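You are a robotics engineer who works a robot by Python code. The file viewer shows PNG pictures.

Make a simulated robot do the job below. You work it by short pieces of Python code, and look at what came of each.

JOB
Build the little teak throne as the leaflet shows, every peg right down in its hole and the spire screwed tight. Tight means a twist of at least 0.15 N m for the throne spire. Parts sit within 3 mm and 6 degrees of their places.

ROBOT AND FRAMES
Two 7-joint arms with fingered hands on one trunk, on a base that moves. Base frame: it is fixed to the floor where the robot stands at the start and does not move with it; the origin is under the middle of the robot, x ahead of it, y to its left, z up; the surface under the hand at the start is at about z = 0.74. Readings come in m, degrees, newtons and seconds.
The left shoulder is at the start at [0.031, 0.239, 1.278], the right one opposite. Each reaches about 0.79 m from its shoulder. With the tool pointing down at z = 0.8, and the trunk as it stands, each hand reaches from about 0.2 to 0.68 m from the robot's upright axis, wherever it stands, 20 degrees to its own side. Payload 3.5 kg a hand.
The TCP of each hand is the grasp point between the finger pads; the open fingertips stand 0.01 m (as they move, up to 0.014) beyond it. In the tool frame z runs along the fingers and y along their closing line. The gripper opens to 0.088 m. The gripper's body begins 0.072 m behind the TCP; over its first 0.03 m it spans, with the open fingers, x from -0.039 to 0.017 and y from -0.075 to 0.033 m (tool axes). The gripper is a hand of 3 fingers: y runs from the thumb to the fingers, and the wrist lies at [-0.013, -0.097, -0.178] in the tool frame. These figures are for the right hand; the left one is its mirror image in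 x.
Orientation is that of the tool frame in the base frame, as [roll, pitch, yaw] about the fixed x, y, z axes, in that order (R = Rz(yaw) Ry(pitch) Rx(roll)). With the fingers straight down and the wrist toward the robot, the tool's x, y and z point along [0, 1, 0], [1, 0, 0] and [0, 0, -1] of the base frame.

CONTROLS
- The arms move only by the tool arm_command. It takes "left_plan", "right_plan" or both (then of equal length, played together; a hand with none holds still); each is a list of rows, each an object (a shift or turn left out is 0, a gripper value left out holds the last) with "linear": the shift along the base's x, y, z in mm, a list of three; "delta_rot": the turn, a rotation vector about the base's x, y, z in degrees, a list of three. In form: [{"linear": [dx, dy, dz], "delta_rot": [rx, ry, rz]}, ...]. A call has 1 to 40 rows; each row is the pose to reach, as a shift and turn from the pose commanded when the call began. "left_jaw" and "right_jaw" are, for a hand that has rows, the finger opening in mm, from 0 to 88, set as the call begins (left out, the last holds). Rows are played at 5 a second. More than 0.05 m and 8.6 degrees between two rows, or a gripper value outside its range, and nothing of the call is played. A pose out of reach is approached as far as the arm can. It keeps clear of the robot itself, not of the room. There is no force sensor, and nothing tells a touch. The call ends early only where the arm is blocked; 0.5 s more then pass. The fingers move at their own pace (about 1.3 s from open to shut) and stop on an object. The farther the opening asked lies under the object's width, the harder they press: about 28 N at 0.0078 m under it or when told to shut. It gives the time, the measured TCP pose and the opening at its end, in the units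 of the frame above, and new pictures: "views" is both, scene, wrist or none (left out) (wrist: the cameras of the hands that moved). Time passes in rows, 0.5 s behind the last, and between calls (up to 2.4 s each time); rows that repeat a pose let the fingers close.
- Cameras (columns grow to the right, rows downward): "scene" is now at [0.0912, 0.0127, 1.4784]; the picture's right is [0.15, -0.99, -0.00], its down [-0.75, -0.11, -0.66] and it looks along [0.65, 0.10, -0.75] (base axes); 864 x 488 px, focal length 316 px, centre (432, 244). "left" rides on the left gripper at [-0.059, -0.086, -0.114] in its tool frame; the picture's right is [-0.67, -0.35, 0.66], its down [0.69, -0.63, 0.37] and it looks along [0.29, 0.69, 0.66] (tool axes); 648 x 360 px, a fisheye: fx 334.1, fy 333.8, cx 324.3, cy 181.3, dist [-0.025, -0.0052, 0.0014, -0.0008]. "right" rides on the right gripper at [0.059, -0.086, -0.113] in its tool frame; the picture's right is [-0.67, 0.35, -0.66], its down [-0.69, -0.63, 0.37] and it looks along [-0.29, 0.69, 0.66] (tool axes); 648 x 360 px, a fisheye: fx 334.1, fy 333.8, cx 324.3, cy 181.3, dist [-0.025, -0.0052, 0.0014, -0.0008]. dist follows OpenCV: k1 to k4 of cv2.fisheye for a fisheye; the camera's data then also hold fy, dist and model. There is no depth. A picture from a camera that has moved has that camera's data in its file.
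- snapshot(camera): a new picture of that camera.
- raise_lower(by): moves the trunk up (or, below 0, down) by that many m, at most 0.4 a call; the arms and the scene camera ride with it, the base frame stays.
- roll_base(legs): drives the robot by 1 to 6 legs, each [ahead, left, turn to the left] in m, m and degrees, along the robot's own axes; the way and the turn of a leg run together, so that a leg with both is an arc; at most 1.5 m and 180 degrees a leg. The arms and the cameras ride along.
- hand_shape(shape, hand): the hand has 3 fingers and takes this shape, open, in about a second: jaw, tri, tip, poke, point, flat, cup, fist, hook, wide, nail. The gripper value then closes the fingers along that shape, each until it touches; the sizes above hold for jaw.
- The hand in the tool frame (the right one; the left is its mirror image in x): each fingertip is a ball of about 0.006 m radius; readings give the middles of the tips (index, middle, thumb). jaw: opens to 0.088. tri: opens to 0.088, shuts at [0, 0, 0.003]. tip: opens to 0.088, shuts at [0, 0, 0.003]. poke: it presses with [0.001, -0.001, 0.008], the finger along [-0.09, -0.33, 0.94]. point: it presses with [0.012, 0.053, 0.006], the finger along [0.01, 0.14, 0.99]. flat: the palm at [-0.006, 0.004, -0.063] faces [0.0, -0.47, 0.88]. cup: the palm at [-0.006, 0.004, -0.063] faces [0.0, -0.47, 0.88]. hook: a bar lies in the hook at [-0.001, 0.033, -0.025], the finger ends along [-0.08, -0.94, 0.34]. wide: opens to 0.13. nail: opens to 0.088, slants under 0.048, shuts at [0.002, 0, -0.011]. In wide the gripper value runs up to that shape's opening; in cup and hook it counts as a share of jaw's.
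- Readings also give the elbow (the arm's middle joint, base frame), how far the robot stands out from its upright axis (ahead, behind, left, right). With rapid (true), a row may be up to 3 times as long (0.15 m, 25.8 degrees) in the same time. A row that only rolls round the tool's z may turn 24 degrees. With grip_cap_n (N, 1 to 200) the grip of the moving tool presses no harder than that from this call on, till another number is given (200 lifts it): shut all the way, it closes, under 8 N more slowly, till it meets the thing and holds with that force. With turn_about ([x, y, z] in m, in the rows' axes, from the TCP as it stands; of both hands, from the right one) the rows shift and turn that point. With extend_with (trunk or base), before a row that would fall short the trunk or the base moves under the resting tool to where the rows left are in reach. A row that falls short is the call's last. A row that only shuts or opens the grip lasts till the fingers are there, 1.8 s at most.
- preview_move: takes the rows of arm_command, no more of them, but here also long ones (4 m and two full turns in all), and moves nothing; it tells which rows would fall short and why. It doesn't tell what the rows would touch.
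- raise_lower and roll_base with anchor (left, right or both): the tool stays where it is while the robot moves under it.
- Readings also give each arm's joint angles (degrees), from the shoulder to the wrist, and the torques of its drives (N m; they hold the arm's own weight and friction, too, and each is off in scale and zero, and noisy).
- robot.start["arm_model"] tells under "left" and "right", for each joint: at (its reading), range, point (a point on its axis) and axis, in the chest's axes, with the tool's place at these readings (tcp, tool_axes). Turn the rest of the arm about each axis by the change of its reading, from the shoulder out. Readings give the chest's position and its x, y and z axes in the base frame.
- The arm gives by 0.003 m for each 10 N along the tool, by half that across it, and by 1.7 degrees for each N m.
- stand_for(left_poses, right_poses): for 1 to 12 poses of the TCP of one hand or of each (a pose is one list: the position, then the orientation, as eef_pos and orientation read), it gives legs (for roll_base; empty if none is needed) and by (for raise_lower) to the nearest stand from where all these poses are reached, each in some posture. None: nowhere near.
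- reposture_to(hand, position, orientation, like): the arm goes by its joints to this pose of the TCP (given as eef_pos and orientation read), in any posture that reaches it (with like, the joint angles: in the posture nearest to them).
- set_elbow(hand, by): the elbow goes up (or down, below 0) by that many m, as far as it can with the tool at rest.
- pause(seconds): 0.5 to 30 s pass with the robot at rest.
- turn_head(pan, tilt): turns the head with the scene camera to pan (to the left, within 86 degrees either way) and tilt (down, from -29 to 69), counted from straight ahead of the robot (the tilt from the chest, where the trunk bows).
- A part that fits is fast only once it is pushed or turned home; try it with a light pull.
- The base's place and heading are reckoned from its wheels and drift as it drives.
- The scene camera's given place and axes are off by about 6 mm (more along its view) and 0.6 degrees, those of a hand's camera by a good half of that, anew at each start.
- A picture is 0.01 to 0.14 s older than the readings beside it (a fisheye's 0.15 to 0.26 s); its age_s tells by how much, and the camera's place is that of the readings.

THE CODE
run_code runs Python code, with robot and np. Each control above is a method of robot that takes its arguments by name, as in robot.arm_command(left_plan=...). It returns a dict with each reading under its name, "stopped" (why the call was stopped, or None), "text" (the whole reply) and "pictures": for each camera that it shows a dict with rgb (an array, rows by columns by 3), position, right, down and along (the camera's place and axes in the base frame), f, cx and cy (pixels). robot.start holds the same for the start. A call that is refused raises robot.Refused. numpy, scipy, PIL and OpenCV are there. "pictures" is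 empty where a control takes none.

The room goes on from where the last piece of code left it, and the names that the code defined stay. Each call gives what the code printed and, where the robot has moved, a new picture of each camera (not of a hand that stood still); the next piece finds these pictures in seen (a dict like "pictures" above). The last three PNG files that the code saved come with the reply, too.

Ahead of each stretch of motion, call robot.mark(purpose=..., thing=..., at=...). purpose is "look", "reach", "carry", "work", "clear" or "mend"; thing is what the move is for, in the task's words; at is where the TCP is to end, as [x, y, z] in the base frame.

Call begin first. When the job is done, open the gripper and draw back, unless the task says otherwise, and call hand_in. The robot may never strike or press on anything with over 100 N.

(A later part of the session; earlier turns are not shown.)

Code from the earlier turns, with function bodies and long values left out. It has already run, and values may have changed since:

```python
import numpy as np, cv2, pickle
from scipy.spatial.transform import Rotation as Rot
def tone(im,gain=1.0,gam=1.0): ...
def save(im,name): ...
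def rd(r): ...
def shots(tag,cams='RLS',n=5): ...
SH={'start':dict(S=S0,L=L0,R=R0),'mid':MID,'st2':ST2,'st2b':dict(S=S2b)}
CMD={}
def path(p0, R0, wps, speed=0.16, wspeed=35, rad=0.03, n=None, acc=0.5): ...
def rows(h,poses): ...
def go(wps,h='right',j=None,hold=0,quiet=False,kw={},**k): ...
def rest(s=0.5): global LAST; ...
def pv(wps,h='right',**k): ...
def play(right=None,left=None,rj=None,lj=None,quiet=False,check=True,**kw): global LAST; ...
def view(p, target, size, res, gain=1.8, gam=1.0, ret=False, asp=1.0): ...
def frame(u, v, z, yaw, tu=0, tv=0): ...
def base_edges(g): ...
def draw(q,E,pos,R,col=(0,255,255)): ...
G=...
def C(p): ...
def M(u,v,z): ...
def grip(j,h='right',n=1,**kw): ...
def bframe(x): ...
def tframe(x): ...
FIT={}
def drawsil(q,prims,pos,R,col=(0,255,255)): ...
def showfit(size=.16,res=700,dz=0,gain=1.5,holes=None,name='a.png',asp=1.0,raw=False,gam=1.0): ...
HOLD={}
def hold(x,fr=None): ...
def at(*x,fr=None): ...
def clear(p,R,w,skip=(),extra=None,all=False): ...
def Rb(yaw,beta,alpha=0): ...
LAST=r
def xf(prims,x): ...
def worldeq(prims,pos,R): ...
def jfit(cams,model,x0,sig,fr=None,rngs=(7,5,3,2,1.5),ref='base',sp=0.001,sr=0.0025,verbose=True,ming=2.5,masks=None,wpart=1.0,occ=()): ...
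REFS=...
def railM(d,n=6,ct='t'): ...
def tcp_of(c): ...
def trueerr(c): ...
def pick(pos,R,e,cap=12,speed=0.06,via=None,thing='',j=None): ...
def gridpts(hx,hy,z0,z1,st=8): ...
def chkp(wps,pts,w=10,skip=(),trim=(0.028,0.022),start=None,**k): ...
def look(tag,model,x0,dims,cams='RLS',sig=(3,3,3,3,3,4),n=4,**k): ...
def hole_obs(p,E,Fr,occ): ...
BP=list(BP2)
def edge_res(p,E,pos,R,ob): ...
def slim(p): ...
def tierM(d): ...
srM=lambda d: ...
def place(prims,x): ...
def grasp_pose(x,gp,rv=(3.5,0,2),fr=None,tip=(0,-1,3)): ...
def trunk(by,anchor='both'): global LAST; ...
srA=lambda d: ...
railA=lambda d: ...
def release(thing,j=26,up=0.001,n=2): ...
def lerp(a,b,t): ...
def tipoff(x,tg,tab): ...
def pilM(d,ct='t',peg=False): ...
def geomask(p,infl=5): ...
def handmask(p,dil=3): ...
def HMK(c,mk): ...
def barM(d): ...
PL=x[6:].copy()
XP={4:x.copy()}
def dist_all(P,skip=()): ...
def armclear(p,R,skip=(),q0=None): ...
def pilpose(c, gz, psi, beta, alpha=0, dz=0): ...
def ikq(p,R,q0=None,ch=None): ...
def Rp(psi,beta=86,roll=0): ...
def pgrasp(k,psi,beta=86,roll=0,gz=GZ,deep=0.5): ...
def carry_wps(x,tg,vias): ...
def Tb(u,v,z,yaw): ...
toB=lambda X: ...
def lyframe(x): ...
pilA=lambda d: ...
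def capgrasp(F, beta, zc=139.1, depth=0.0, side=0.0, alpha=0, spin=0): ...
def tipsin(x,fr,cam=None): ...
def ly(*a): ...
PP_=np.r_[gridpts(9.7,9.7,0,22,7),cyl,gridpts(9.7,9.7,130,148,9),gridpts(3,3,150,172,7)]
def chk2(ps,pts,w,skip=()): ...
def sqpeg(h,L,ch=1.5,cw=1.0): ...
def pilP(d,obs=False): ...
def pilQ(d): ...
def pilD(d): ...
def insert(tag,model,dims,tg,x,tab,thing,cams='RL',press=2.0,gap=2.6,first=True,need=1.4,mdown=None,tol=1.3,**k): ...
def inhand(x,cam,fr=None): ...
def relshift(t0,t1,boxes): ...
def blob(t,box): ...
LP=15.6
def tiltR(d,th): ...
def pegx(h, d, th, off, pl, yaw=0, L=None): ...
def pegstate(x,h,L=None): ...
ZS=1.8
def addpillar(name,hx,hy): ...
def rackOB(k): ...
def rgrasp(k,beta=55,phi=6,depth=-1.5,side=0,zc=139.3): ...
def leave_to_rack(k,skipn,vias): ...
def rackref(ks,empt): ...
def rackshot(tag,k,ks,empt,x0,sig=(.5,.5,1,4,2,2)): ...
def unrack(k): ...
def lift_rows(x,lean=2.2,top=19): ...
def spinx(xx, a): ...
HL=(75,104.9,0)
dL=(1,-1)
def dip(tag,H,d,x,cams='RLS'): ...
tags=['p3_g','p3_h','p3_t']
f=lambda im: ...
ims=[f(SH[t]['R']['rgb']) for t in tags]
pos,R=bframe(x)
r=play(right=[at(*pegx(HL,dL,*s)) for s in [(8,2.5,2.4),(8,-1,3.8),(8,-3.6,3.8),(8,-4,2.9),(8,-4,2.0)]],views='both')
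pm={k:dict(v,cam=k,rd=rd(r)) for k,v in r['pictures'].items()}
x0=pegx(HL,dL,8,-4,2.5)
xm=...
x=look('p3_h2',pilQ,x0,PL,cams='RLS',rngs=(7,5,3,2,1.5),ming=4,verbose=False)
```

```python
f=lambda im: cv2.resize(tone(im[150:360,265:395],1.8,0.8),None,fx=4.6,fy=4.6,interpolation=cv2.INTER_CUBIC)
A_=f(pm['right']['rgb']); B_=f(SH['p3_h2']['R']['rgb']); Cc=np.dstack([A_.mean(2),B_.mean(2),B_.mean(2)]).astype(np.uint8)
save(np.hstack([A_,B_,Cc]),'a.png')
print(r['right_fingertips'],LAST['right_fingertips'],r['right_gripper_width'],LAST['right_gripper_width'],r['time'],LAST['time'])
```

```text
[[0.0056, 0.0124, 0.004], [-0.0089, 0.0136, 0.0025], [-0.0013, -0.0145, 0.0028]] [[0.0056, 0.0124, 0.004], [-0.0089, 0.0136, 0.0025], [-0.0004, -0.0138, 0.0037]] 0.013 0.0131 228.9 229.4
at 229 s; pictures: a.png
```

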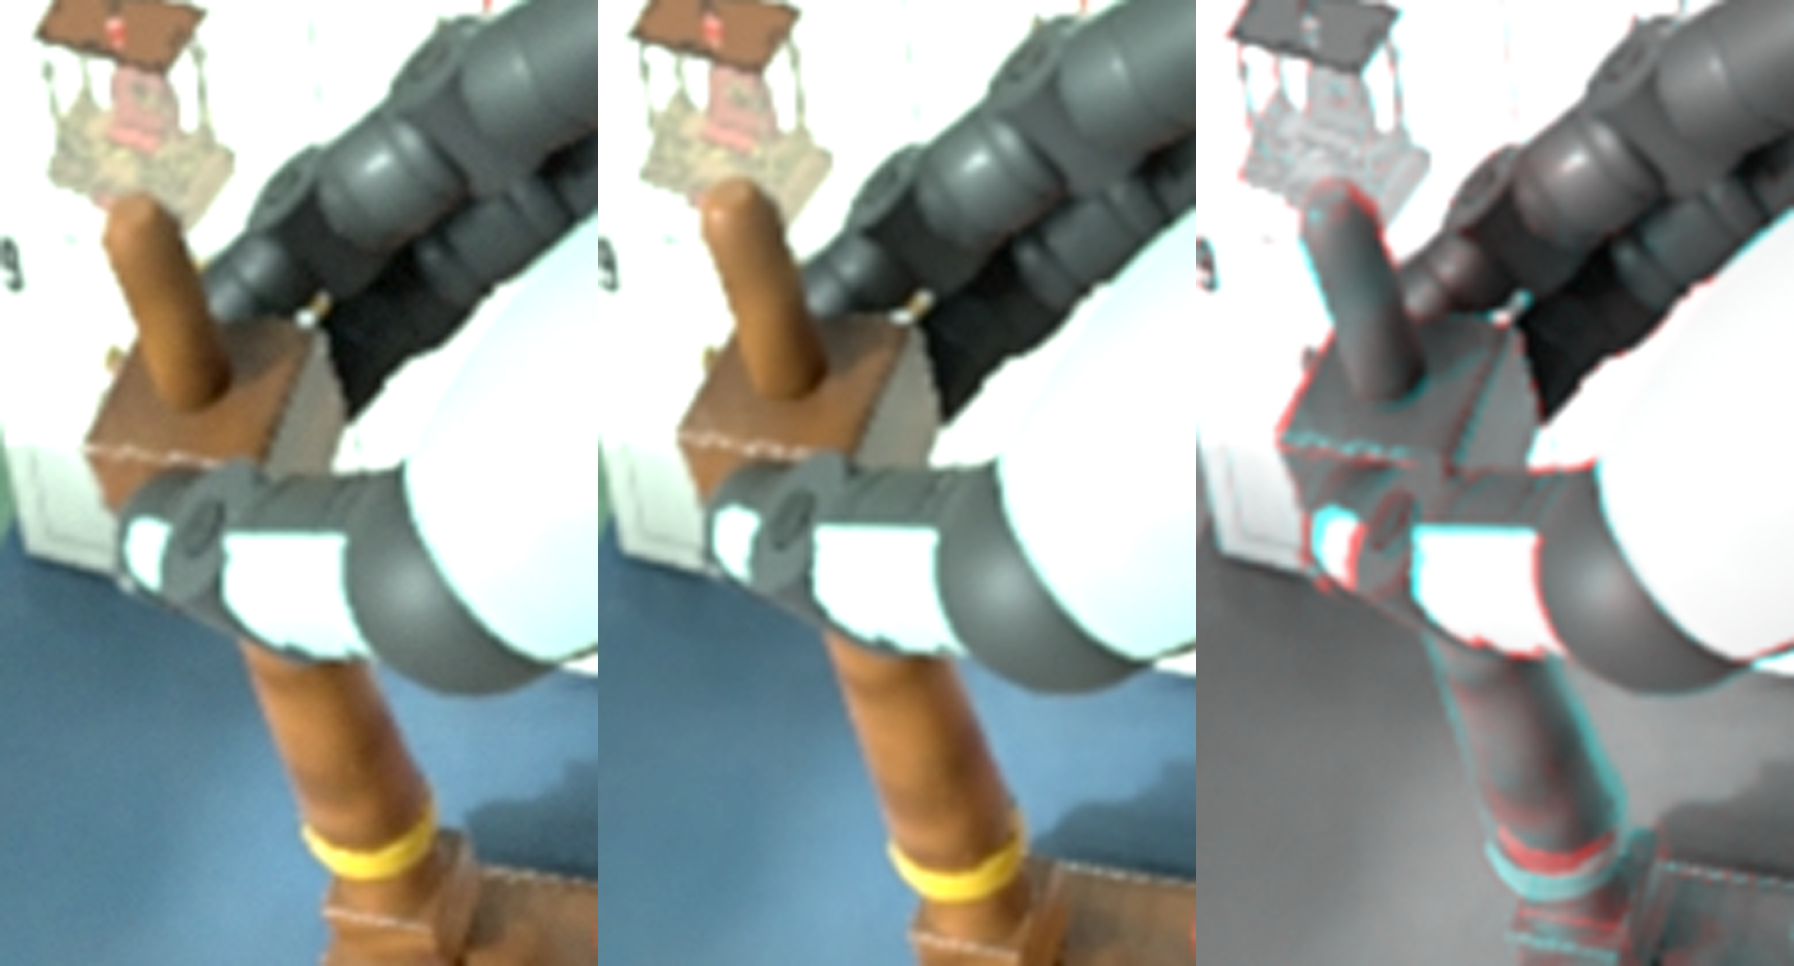

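```python
def pegx(h,d,th,off,pl,yaw=0,L=None):
    L=LP if L is None else L
    R=tiltR(d,th)@Rot.from_euler('z',yaw,degrees=True).as_matrix(); n=R[:,2]; o=np.array(d,float)*np.array(off,float); tip=np.array([h[0]+o[0],h[1]+o[1],h[2]+pl-(n[:2]@o)/n[2]]); f=tip+n*L
    e_=Rot.from_matrix(R).as_euler('xyz',degrees=True); return [*f,e_[2],e_[0],e_[1]]
hold(x)
seq=[(8,(-5.5,-2.7),2.4),(8,(-6.5,-3),1.4),(8,(-6.5,-3),0.3),(8,(-5.5,-2),-0.3),(8,(-2.5,1),-0.2),(8,(0.5,3.2),0.1),(8,(2.5,4),0.3)]
play(right=[at(*pegx(HL,dL,*s)) for s in seq])
x=look('p3_t2',pilQ,pegx(HL,dL,8.3,1,0.5),PL,cams='RLS',rngs=(6,4,3,2,1.5),ming=4,verbose=False); print(x[:6].round(2),pegstate(x,HL),inhand(x,FIT['cams'][0])); trueerr(FIT['cams'][0]); print(LAST['right_joint torques'])
showfit(size=.07,res=600,dz=0,gain=2,holes=(base_edges(G),*frame(*BP)),asp=1.0,raw=True)
```

```text
part in tool [-118.7   -1.8   78.6] [  1.4 -57.9   0.2]
right at [573.6 143.7 934.1] err uvz [0.6 0.7 1.6] rot [-0.1  0.   0.1] w 0.0132 q [32, 14, -14, 95, 42, -56, 90] elb [ 0.313 -0.232  0.917]
[ 78.12 101.58  15.85   0.46   9.35   8.66] {'tip': [0.78, -0.8], 'plane': 0.89, 'lean': [8.6, -9.3], 'yaw': 0.5} (array([-115.8,   -5.3,   81.2]), array([  1.76, -56.44,   0.61]))
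true tcp - cmd [ 2.2 -0.3 -0.8] [-0.13  0.16 -0.02]
[11.1, 1.36, 2.55, 4.6, 0.01, 0.52, 0.06]
at 232 s; pictures: scene, right, a.png
```

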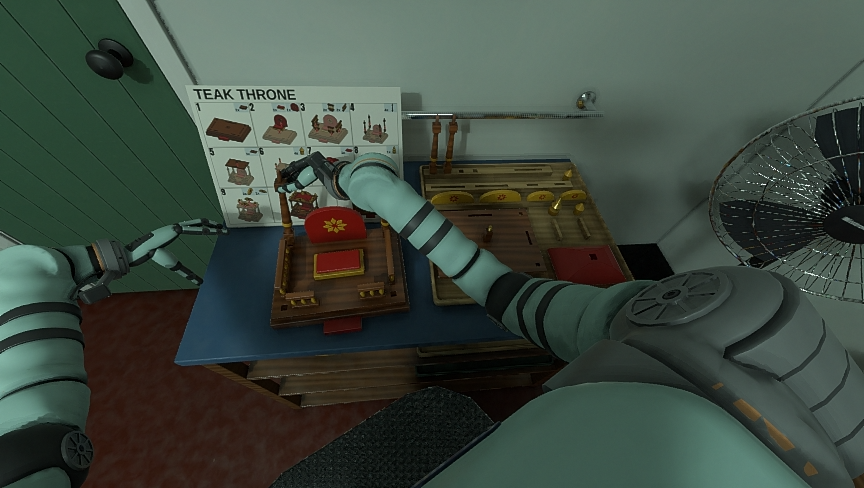

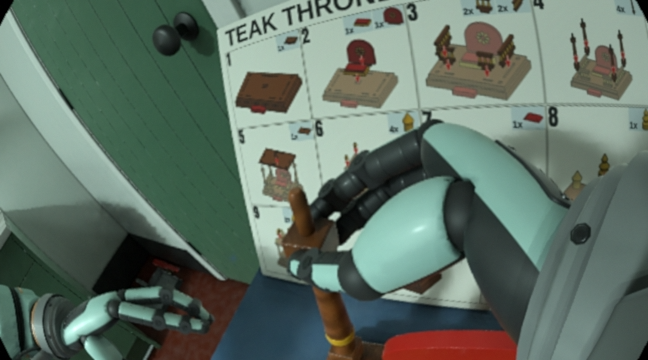

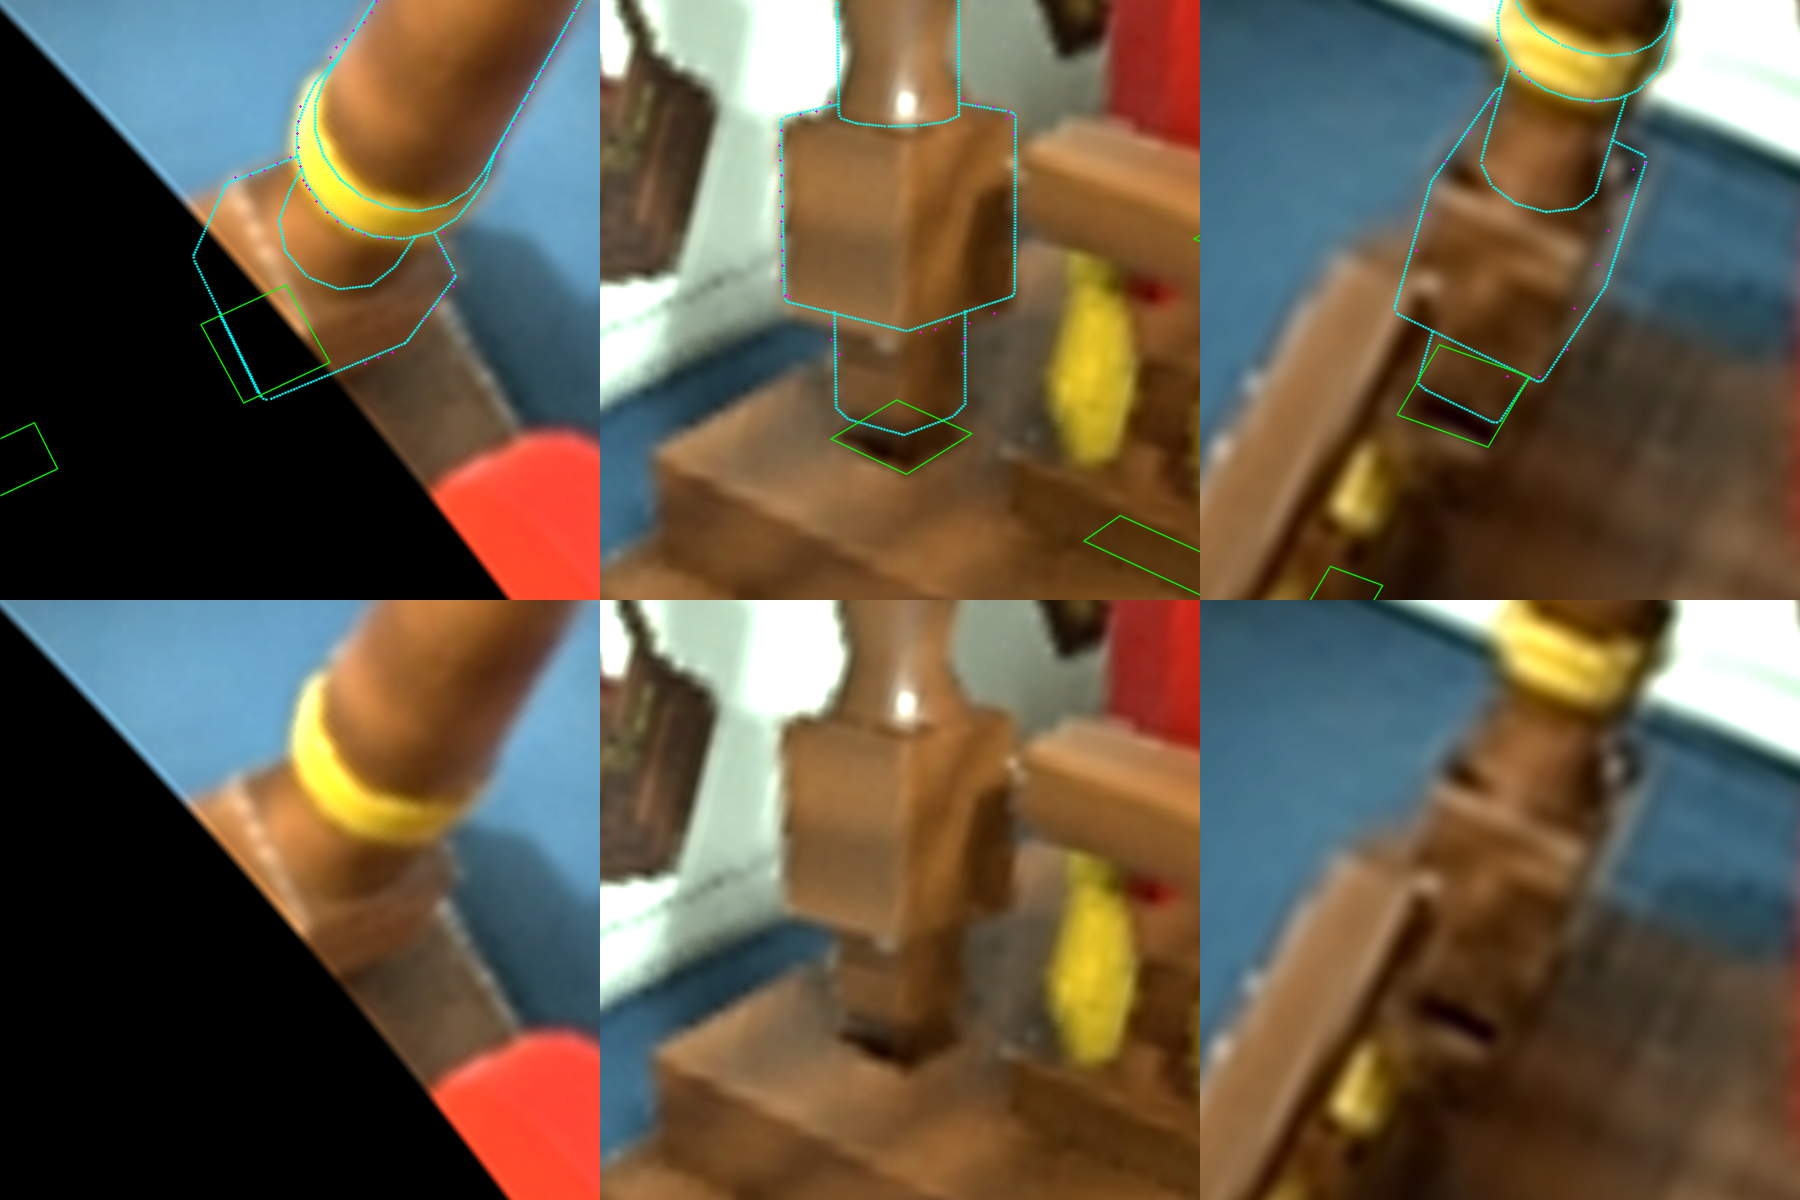

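```python
def feed(tag,H,d,x,cams='RLS'):
    hold(x); robot.mark(purpose="work",thing="pillar",at=at(H[0],H[1],ZS,0)[0].tolist())
    seq=[(8.6,0.8,-0.2),(7.8,0.5,-1.6),(6.3,0.2,-3),(4.4,0,-4.4),(2.5,0,-6),(0.9,0,-8.5),(0,0,-11.5),(0,0,-14),(0,0,-15.1)]
    play(right=[at(*pegx(H,d,*s)) for s in seq])
    x=look(tag,pilD,[H[0],H[1],ZS],PL,cams=cams,rngs=(5,3,2,1.5),ming=4,verbose=False); print(x[:6].round(2).tolist(),inhand(x,FIT['cams'][0])); trueerr(FIT['cams'][0]); print(LAST['right_joint torques']); return x
x=feed('p3_d',HL,dL,x)
showfit(size=.07,res=600,dz=5,gain=2,holes=(base_edges(G),*frame(*BP)),asp=1.0,raw=True)
```

```text
part in tool [-116.6   -3.5   80.8] [  1.9 -56.6   0.7]
right at [548.4 167.9 924.5] err uvz [ 1.  -0.   3.5] rot [-0.1  0.2  0.1] w 0.0141 q [33, 13, -22, 97, 27, -59, 94] elb [ 0.308 -0.222  0.916]
[75.11, 104.85, 1.77, 0.0, 0.05, 0.23] (array([-115.8,   -5.1,   81.9]), array([  1.87, -56.41,   0.82]))
true tcp - cmd [ 2.3 -1.1  1.3] [-0.1   0.2   0.07]
[8.64, 1.47, 2.18, 3.15, -0.12, -0.09, -0.05]
at 234 s; pictures: scene, right, a.png
```

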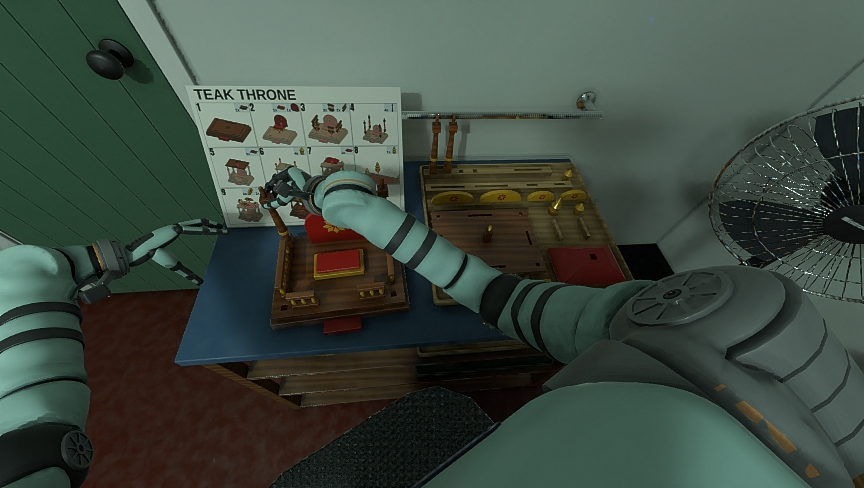

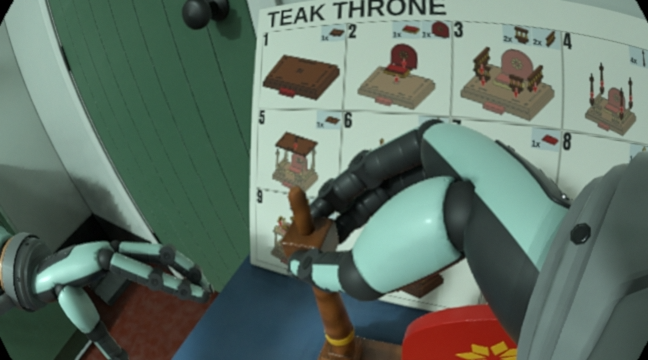

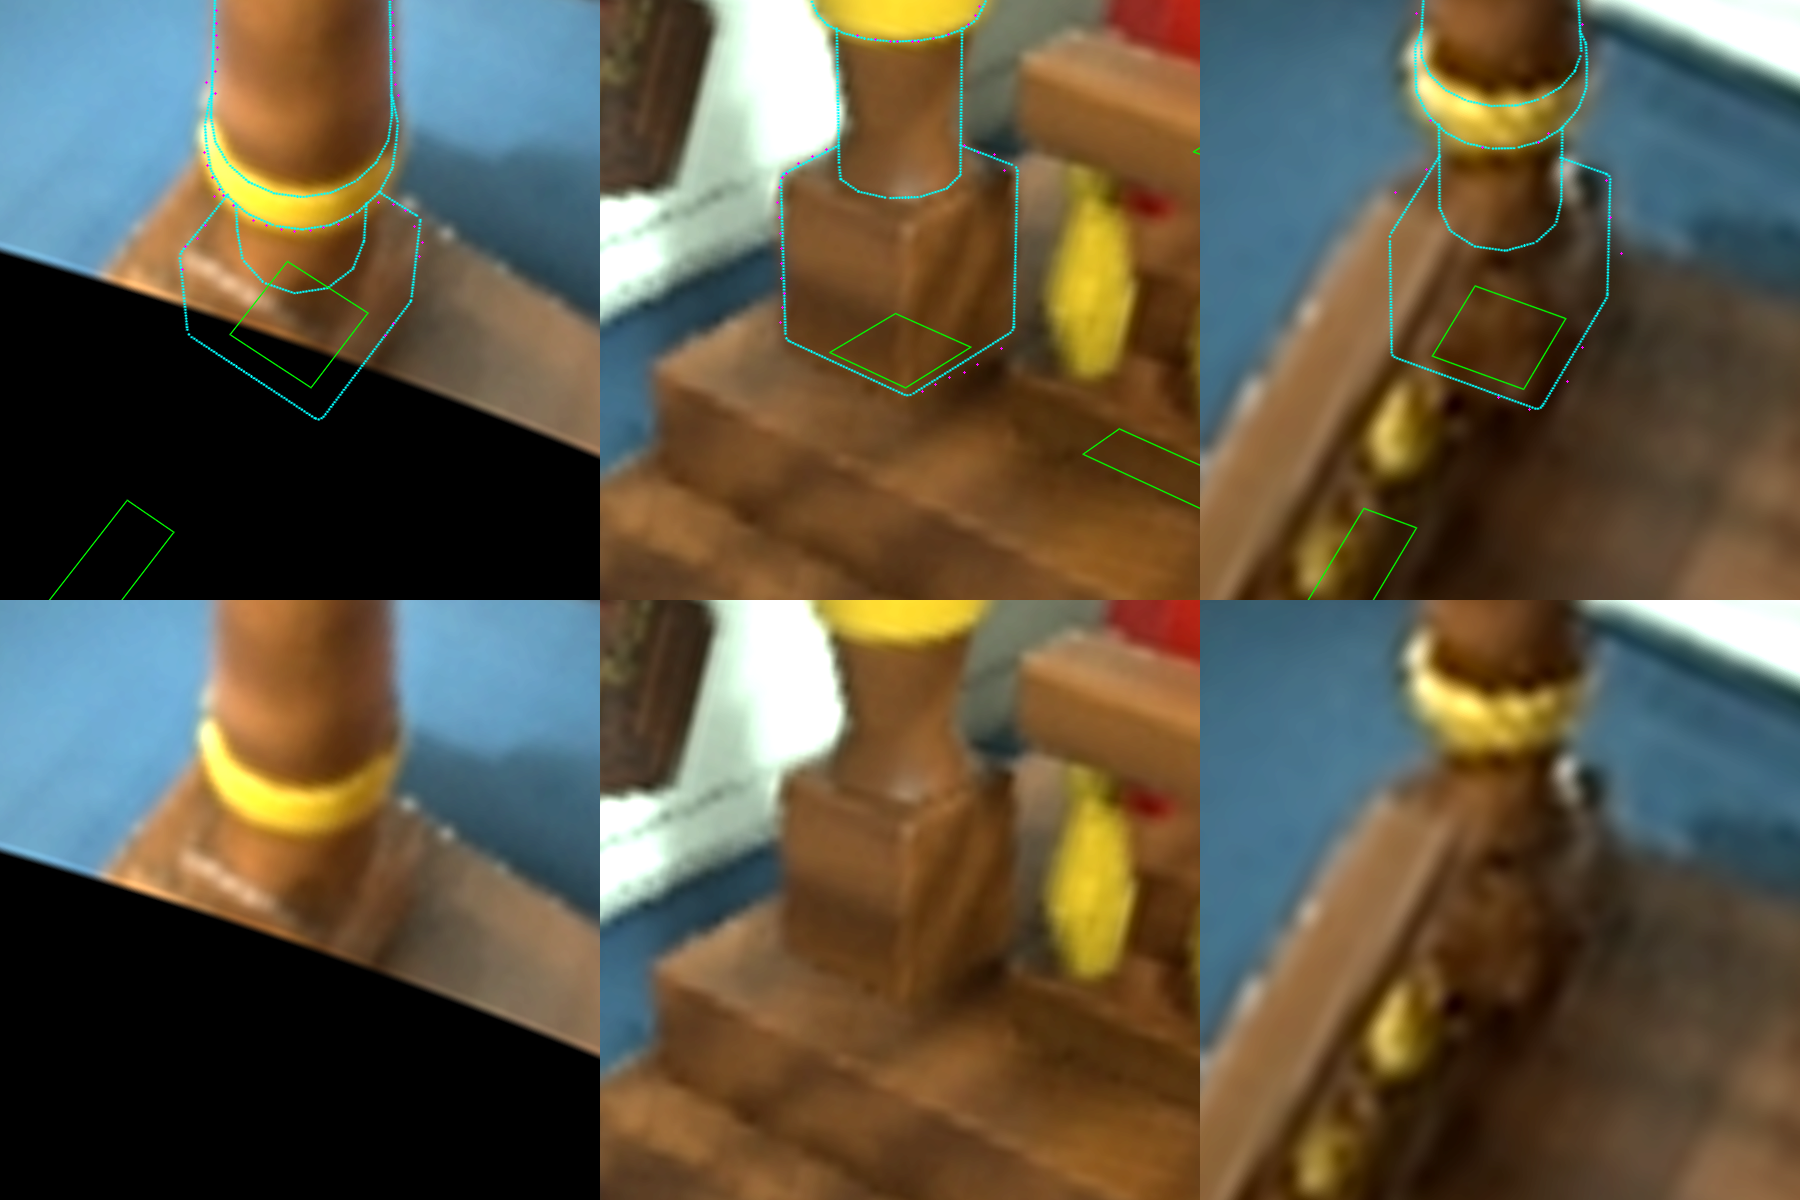

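```python
addpillar('BL',75,104.9)
wps,pg,Rg=leave_to_rack(2,['PBL','GBL'],[(M(545,40,985),Rb(-10,55)),(M(600,-110,985),Rb(-40,55))])
ps=path(*CMD['right'],wps,speed=0.18,wspeed=38,rad=0.03); print([ (clear(p,R,24,skip=['PBL','GBL'])) for p,R in ps[::3]])
ok=pv(wps+[(pg,Rg)],speed=0.18,wspeed=38)
if ok:
    release('pillar',j=24,up=0.001,n=2)
    robot.mark(purpose="reach",thing="pillar",at=pg.tolist())
    go(wps,speed=0.18,wspeed=38,rad=0.025)
    rest(); o=shots('p2_pre','RLS',4); cR_=C(o['R'])
    REFS['rack']=lambda: rackref([1,2],[3,4])
    jfit([cR_],None,np.zeros(6),[0]*6,ref='rack',sp=0.002,sr=0.004,rngs=(5,3,2,1.5)); cc=FIT['cams'][0]; e=trueerr(cc)
    v=view(cc,M(775,-215,860),0.22,900,gain=1.5,ret=True)
    r_=REFS['rack'](); drawsil(v,r_[0][1],*r_[0][2]); draw(v,r_[1][1],*r_[1][2],col=(0,255,0)); save(v['rgb'],'a.png')
```

```text
min clear 10.3 cap2 at [ 752.  -214.7  920. ]
arm (59, 'GBR', array([ 752. , -214.7,  920. ])) [ 36.  15.   9.  81. -15. -92. 152.]
[(np.float64(55.56665478644551), 'back'), (np.float64(36.76068616975076), 'GBR'), (np.float64(23.51184453391105), 'GBR'), (np.float64(63.266853430387954), 'GBR'), (np.float64(94.18976501225056), 'peg1'), (np.float64(34.443020299538226), 'peg2')]
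18 every row is in reach
right at [ 753.3 -215.9  920.3] err uvz [ 1.3 -1.2  0.3] rot [0.2 0.4 0.3] w 0.0224 q [36, 15, 10, 82, -14, -92, 151] elb [ 0.335 -0.237  0.932]
   right [1.5 0.6 1.6 5.1 2.8 2. ]  [(285, 0.36), (12, 0.64)]
true tcp - cmd [ 0.7 -1.7 -0.2] [0.13 0.29 0.11]
at 240 s; pictures: scene, right, a.png
```

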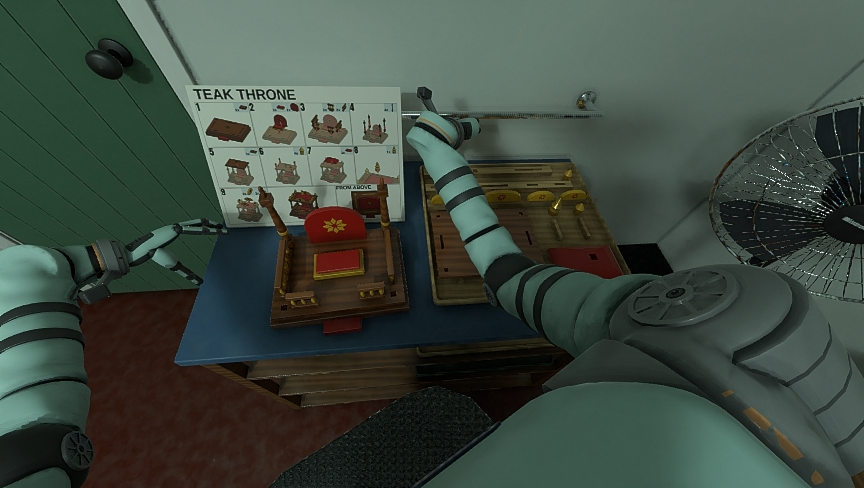

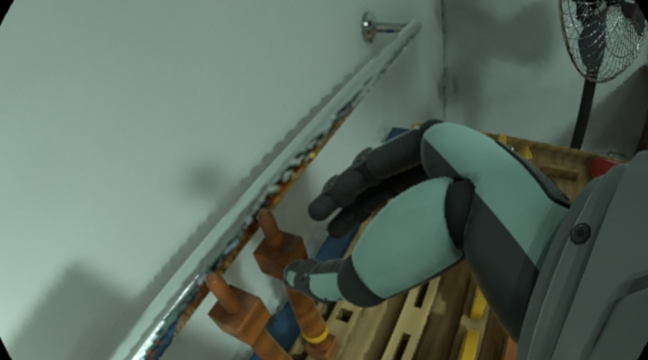

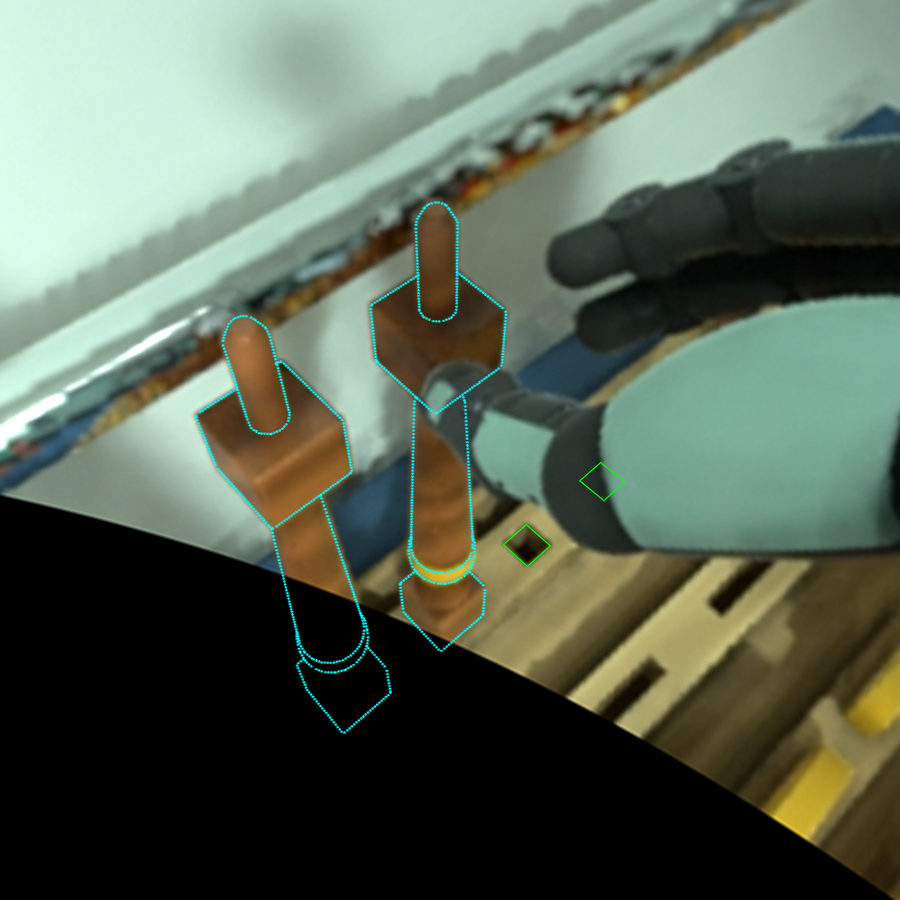

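```python
e=M(1.0,-1.3,-0.8)
robot.mark(purpose="reach",thing="pillar",at=pg.tolist())
go([(pg-e,Rg)],speed=0.045)
grip(0,grip_cap_n=12)
x=rackshot('p2_g',2,[1],[3,4],XP[2])
showfit(size=.16,res=700,dz=120,gain=1.6,raw=False,asp=1.0)
unrack(2)
x[3]=2.5; x[4:6]=0; hold(x,tframe); rw=lift_rows(x); chk2(rw,PP_,17)
xq=x.copy(); xq[3]-=90; hold(xq,tframe)
# expected settling in the grip, as with the last pillar
HOLD['p']=np.array([-117.5,-1.0,81.5])/1000; HOLD['R']=Rot.from_rotvec([0.7,-56.5,1.2],degrees=True).as_matrix()@np.array([[0,1,0],[1,0,0],[0,0,-1.]]).T
HF=(-75,104.9,0); dF=(-1,1)
wps=[Tb(750,-213,806,-87),Tb(690,-205,846,-75),Tb(550,-140,864,-35),Tb(460,-30,866,-10),Tb(425,90,866,0),at(*pegx(HF,dF,3,1,62)),at(*pegx(HF,dF,7,1,35)),at(*pegx(HF,dF,8,(0,0),16)),at(*pegx(HF,dF,8,(0,0),7))]
ps=path(*rw[-1],wps,speed=0.17,wspeed=36,rad=0.025); chk2(ps,PP_,17); print(len(ps))
print(robot.preview_move(right_plan=rows('right',rw+ps))['text'][:200])
```

```text
right at [ 772.3 -212.   908. ] err uvz [ 0.9 -0.3  1.6] rot [0.2 0.4 0.3] w 0.0224 q [39, 16, 9, 74, -16, -88, 153] elb [ 0.347 -0.235  0.944]
right at [ 772.4 -213.1  907. ] err uvz [ 1.  -1.3  0.6] rot [0.2 0.4 0.3] w 0.015 q [39, 16, 9, 74, -16, -88, 153] elb [ 0.347 -0.235  0.944]
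fit [776.32, -212.2, 763.29, 1.76, -0.23, -0.04, 9.72, 22.12, 42.09, 49.18, 9.65, 9.0, 5.77, 130.46, 147.75, 9.63, 3.73, 171.71] 
 sd [0.29, 0.3, 0.61, 0.95, 0.19, 0.17, 0.0, 0.0, 0.0, 0.0, 0.0, 0.0, 0.0, 0.0, 0.0, 0.0, 0.0, 0.0]
   right [ 0.1  1.1  1.9  2.   3.3 -2.1] (120, 0.26) [(146, 0.26), (14, 0.64)]
true tcp - cmd [ 2.4 -2.4 -2. ] [0.14 0.6  0.19]
tips in part frame [[2.8, -14.8, 142.3], [-5.3, -15.6, 132.1], [-1.8, 11.5, 140.2]]
(array([-113.3,   -1.3,   84.4]), array([ 40.72, -43.55, -80.02]))
part in tool [-114.5    0.8   86.1] [ 41.9 -43.5 -80.5]
[ 769.6 -211.8  907.4] [('cap1', 3.5)] [('tray', -5.8), ('bar', 5.3)]
[ 767.1 -211.9  909.2] [('cap1', 5.7)] [('tray', -3.9), ('bar', 5.2)]
[ 765.7 -212.   912.6] [('bar', 6.8)] [('tray', -0.4), ('bar', 4.3)]
[ 765.8 -212.   918.1] [('bar', 5.1)] [('bar', 2.9), ('tray', 5.1)]
[ 764.9 -212.   925.1] [('bar', 6.3)] [('bar', 3.6), ('tray', 12.1)]
part in tool [-114.5    0.8   86.1] [ -1.  -55.    1.9]
[ 760.5 -211.8  930.9] [('bar', 12.3)] [('bar', 9.9), ('tray', 17.9)]
[ 747.4 -211.   945.2] [('peg1', 27.8)] [('pil1', 21.3), ('bar', 24.1)]
[ 723.1 -208.5  964.7] [('peg1', 55.2)] [('pil1', 37.9), ('sh1', 39.8)]
[ 694.4 -204.3  982.4] [('peg1', 88.7)] [('crest1', 35.4), ('cap1', 64.1)]
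[ 667.5 -195.5  991.4] [('peg1', 110.8)] [('crest1', 32.5), ('roof', 73.9)]
[ 641.6 -184.   994.7] [('peg1', 130.9)] [('crest1', 36.7), ('roof', 68.5)]
[ 615.8 -172.4  998.1] [('GBR', 122.6)] [('crest1', 51.9), ('roof', 71.1)]
[ 589.9 -160.9 1001.4] [('GBR', 111.3)] [('crest1', 73.6), ('roof', 74.4)]
[ 564.1 -149.2 1004.7] [('GBR', 101.6)] [('roof', 77.8), ('PBR', 86.3)]
[ 539.7 -131.6 1006.9] [('GBR', 92.4)] [('PBR', 68.4), ('GBR', 80.4)]
[ 517.3 -105.6 1007.6] [('GBR', 81.6)] [('PBR', 52.4), ('railR', 57.8)]
[ 495.2  -78.6 1008.1] [('GBR', 71.7)] [('railR', 35.1), ('PBR', 44.6)]
[ 473.1  -51.6 1008.6] [('GBR', 76.9)] [('railR', 26.5), ('PBR', 61.5)]
[ 455.7  -22.1 1008.9] [('GBR', 84.9)] [('railR', 29.6), ('railFR', 47.3)]
[ 445.1   11.  1009. ] [('GBR', 93.3)] [('railFR', 40.0), ('seat', 49.5)]
[ 435.4   44.5 1009. ] [('GBR', 109.3)] [('railFR', 41.6), ('seat', 51.2)]
[ 425.4   77.9 1008.6] [('GBR', 125.5)] [('railFL', 33.5), ('seat', 54.0)]
[ 413.   110.4 1006. ] [('GBL', 129.2)] [('railFL', 24.2), ('railL', 48.5)]
[ 399.2  142.2 1002.1] [('GBL', 126.5)] [('railFL', 19.8), ('railL', 26.4)]
[385.9 168.3 990.7] [('GBL', 127.8)] [('railFL', 12.8), ('railL', 18.2)]
[377.1 178.9 966. ] [('GBL', 129.6)] [('railFL', 7.6), ('railL', 11.8)]
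[374.2 181.6 947.8] [('railL', 113.4)] [('railFL', 8.3), ('base', 12.4)]
[374.1 181.6 941.3] [('railL', 107.1)] [('base', 5.9), ('railFL', 8.4)]
23
right hand would fall short: row 17, 18, 19, 20 (row 17: joint 4 at its end (1 is at the shoulder); short by 0.032 m and 5.0 degrees; another posture of the arm reaches the last pose; with extend_with
at 242 s; pictures: scene, right, a.png
```

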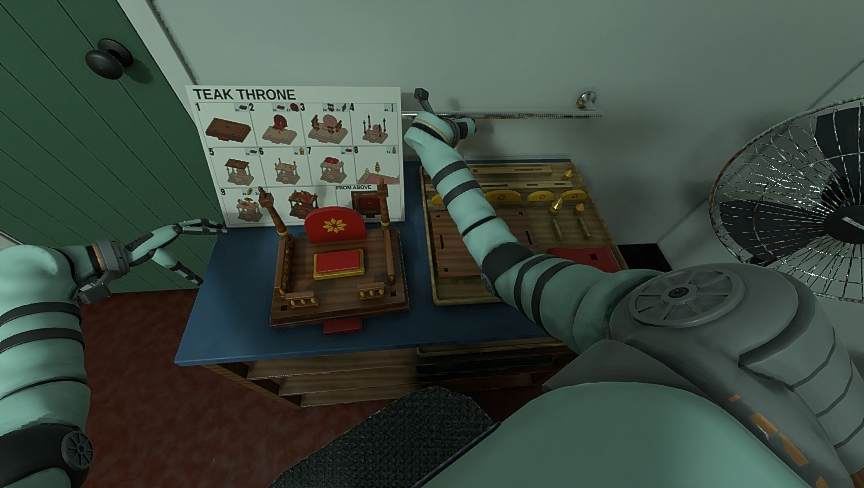

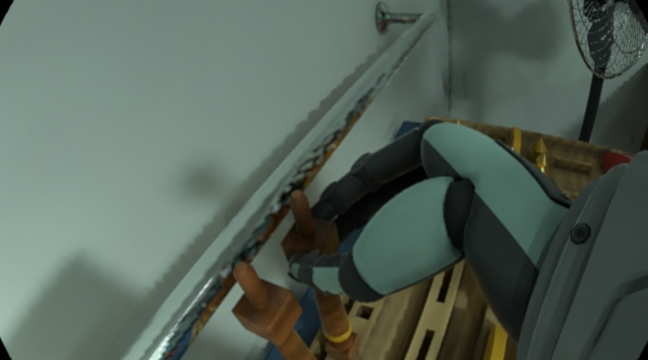

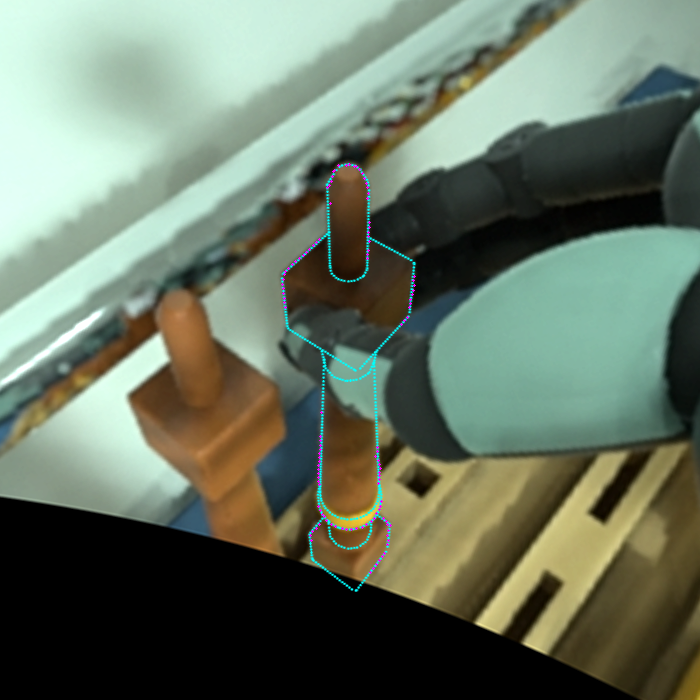

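```python
wps=[Tb(750,-213,806,-87),Tb(690,-205,846,-75),Tb(555,-135,862,-40),Tb(490,-40,862,-22),Tb(445,90,864,-5),at(*pegx(HF,dF,3,1.5,64)),at(*pegx(HF,dF,7,1.5,35)),at(*pegx(HF,dF,8,(0,0),16)),at(*pegx(HF,dF,8,(0,0),7))]
ps=path(*rw[-1],wps,speed=0.17,wspeed=36,rad=0.025); chk2(ps[8:],PP_,17); print(len(ps))
print(robot.preview_move(right_plan=rows('right',rw+ps))['text'][:300])
print(robot.preview_move(right_plan=rows('right',rw+ps+[at(*pegx(HF,dF,8,(8,4),0)),at(*pegx(HF,dF,4,0,-4)),at(*pegx(HF,dF,0,0,-15))]))['text'][:300])
```

```text
[ 550.8 -130.9 1004.4] [('GBR', 86.9)] [('PBR', 67.3), ('roof', 78.3)]
[ 529.6 -104.1 1005. ] [('GBR', 74.5)] [('PBR', 44.7), ('GBR', 55.9)]
[ 509.7  -75.2 1005. ] [('GBR', 61.2)] [('railR', 31.1), ('PBR', 31.2)]
[ 491.   -45.6 1005. ] [('GBR', 60.9)] [('railR', 22.9), ('PBR', 42.2)]
[ 477.3  -13.5 1005.4] [('GBR', 67.9)] [('railR', 30.7), ('seat', 49.5)]
[ 466.    19.7 1005.9] [('GBR', 79.9)] [('seat', 46.0), ('railFR', 56.7)]
[ 454.6   52.9 1006.4] [('GBR', 99.1)] [('seat', 46.5), ('railFR', 57.2)]
[ 441.7   85.4 1006.4] [('GBR', 117.9)] [('railFL', 40.1), ('seat', 46.9)]
[ 423.8  115.3 1004.8] [('GBL', 119.3)] [('railFL', 27.7), ('railL', 44.5)]
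[ 404.2  144.4 1002.6] [('GBL', 122.2)] [('railFL', 20.4), ('railL', 24.5)]
[386.7 168.6 992.7] [('GBL', 127.7)] [('railFL', 14.6), ('railL', 18.9)]
[377.  179.  967.3] [('GBL', 130.0)] [('railFL', 8.2), ('railL', 12.3)]
[374.1 181.6 948.1] [('railL', 113.7)] [('railFL', 8.4), ('railL', 12.5)]
[374.1 181.6 941.3] [('railL', 107.1)] [('base', 5.9), ('railFL', 8.4)]
22
every row is in reach
right fingertips at the last pose, as now bent (base frame): [[0.285, 0.323, 0.945], [0.29, 0.316, 0.936], [0.263, 0.308, 0.939]]
every row is in reach
right fingertips at the last pose, as now bent (base frame): [[0.315, 0.312, 0.925], [0.318, 0.306, 0.914], [0.292, 0.297, 0.922]]
at 242 s; pictures: scene
```

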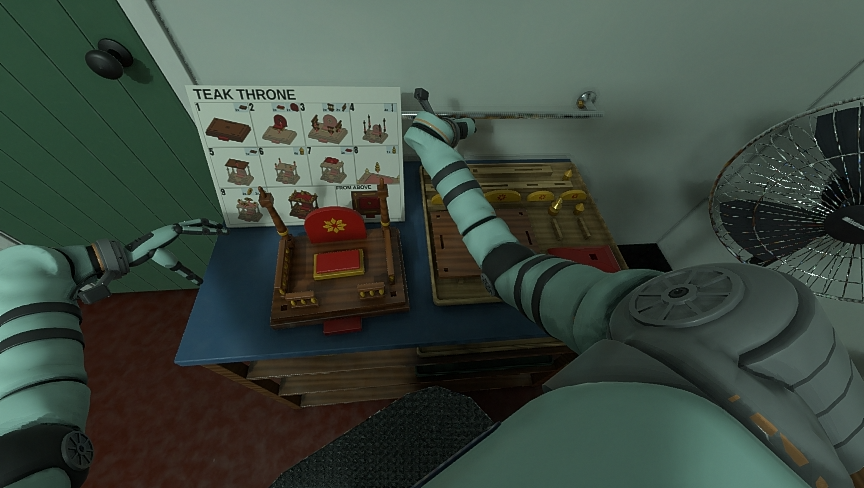

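```python
def arrive(tag,H,d,rws,x0):
    r=play(right=rws,views='both')
    pm={k:dict(v,cam=k,rd=rd(r)) for k,v in r['pictures'].items()}
    x=look(tag,pilQ,x0,PL,cams='RLS',sig=(5,5,3,4,3,3),rngs=(10,7,5,3,2,1.5),ming=4); print('rest',pegstate(x,H),inhand(x,FIT['cams'][0])); trueerr(FIT['cams'][0]); tipsin(x,bframe,FIT['cams'][0])
    showfit(size=.2,res=600,dz=60,gain=1.7,holes=(base_edges(G),*frame(*BP)),asp=1.4)
    xm=jfit([C(pm[c]) for c in ('right','scene')],pilQ,x,[4,4,1,2,3,3]+[0]*12,sp=0.0015,sr=0.003,rngs=(7,5,3,2,1.5),ming=4,verbose=False); print('end of move',pegstate(xm,H),inhand(xm,FIT['cams'][0]))
    return x,xm
robot.mark(purpose="carry",thing="pillar",at=at(-75,104.9,ZS,0)[0].tolist())
x,xm=arrive('p2_h',HF,dF,rw+ps,pegx(HF,dF,8,0,7))
```

```text
right at [375.6 182.1 942.5] err uvz [1.5 0.4 1.2] rot [-0.2  0.2  0. ] w 0.0134 q [32, 14, -50, 121, 12, -91, 126] elb [ 0.296 -0.225  0.908]
fit [-76.8, 111.66, 22.01, 0.65, -6.87, -8.76, 9.72, 22.12, 42.09, 49.18, 9.65, 9.0, 5.77, 130.46, 147.75, 9.63, 3.73, 171.71] 
 sd [0.16, 0.27, 0.24, 0.64, 0.15, 0.1, 0.0, 0.0, 0.0, 0.0, 0.0, 0.0, 0.0, 0.0, 0.0, 0.0, 0.0, 0.0]
   right [-0.2  0.9  2.4  2.5  3.6 -0.2] (129, 0.29) [(165, 0.11)]
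   left [ 0.1 -0.3 -0.6 -1.5 -1.1  0.4] (179, 0.21) [(8, 0.08), (155, 0.18), (664, 0.24)]
   scene [ 0.1 -0.   0.2  0.3 -0.  -0.5] (17, 0.21) [(30, 0.21), (382, 0.18)]
rest {'tip': [0.58, 4.92], 'plane': 7.2, 'lean': [-8.8, 6.8], 'yaw': 0.7} (array([-113.9,   -2.1,   84.3]), array([ -0.18, -55.26,   0.68]))
true tcp - cmd [ 2.1  0.4 -0.9] [-0.05  0.17 -0.1 ]
tips in part frame [[15.2, 2.2, 144.4], [15.1, -5.7, 132.5], [-12.1, -3.0, 140.6]]
end of move {'tip': [-0.36, 4.95], 'plane': 8.62, 'lean': [-8.9, 6.6], 'yaw': 0.8} (array([-113.3,   -2.4,   83.8]), array([ -0.32, -55.07,   0.58]))
at 249 s; pictures: scene, right, a.png
```

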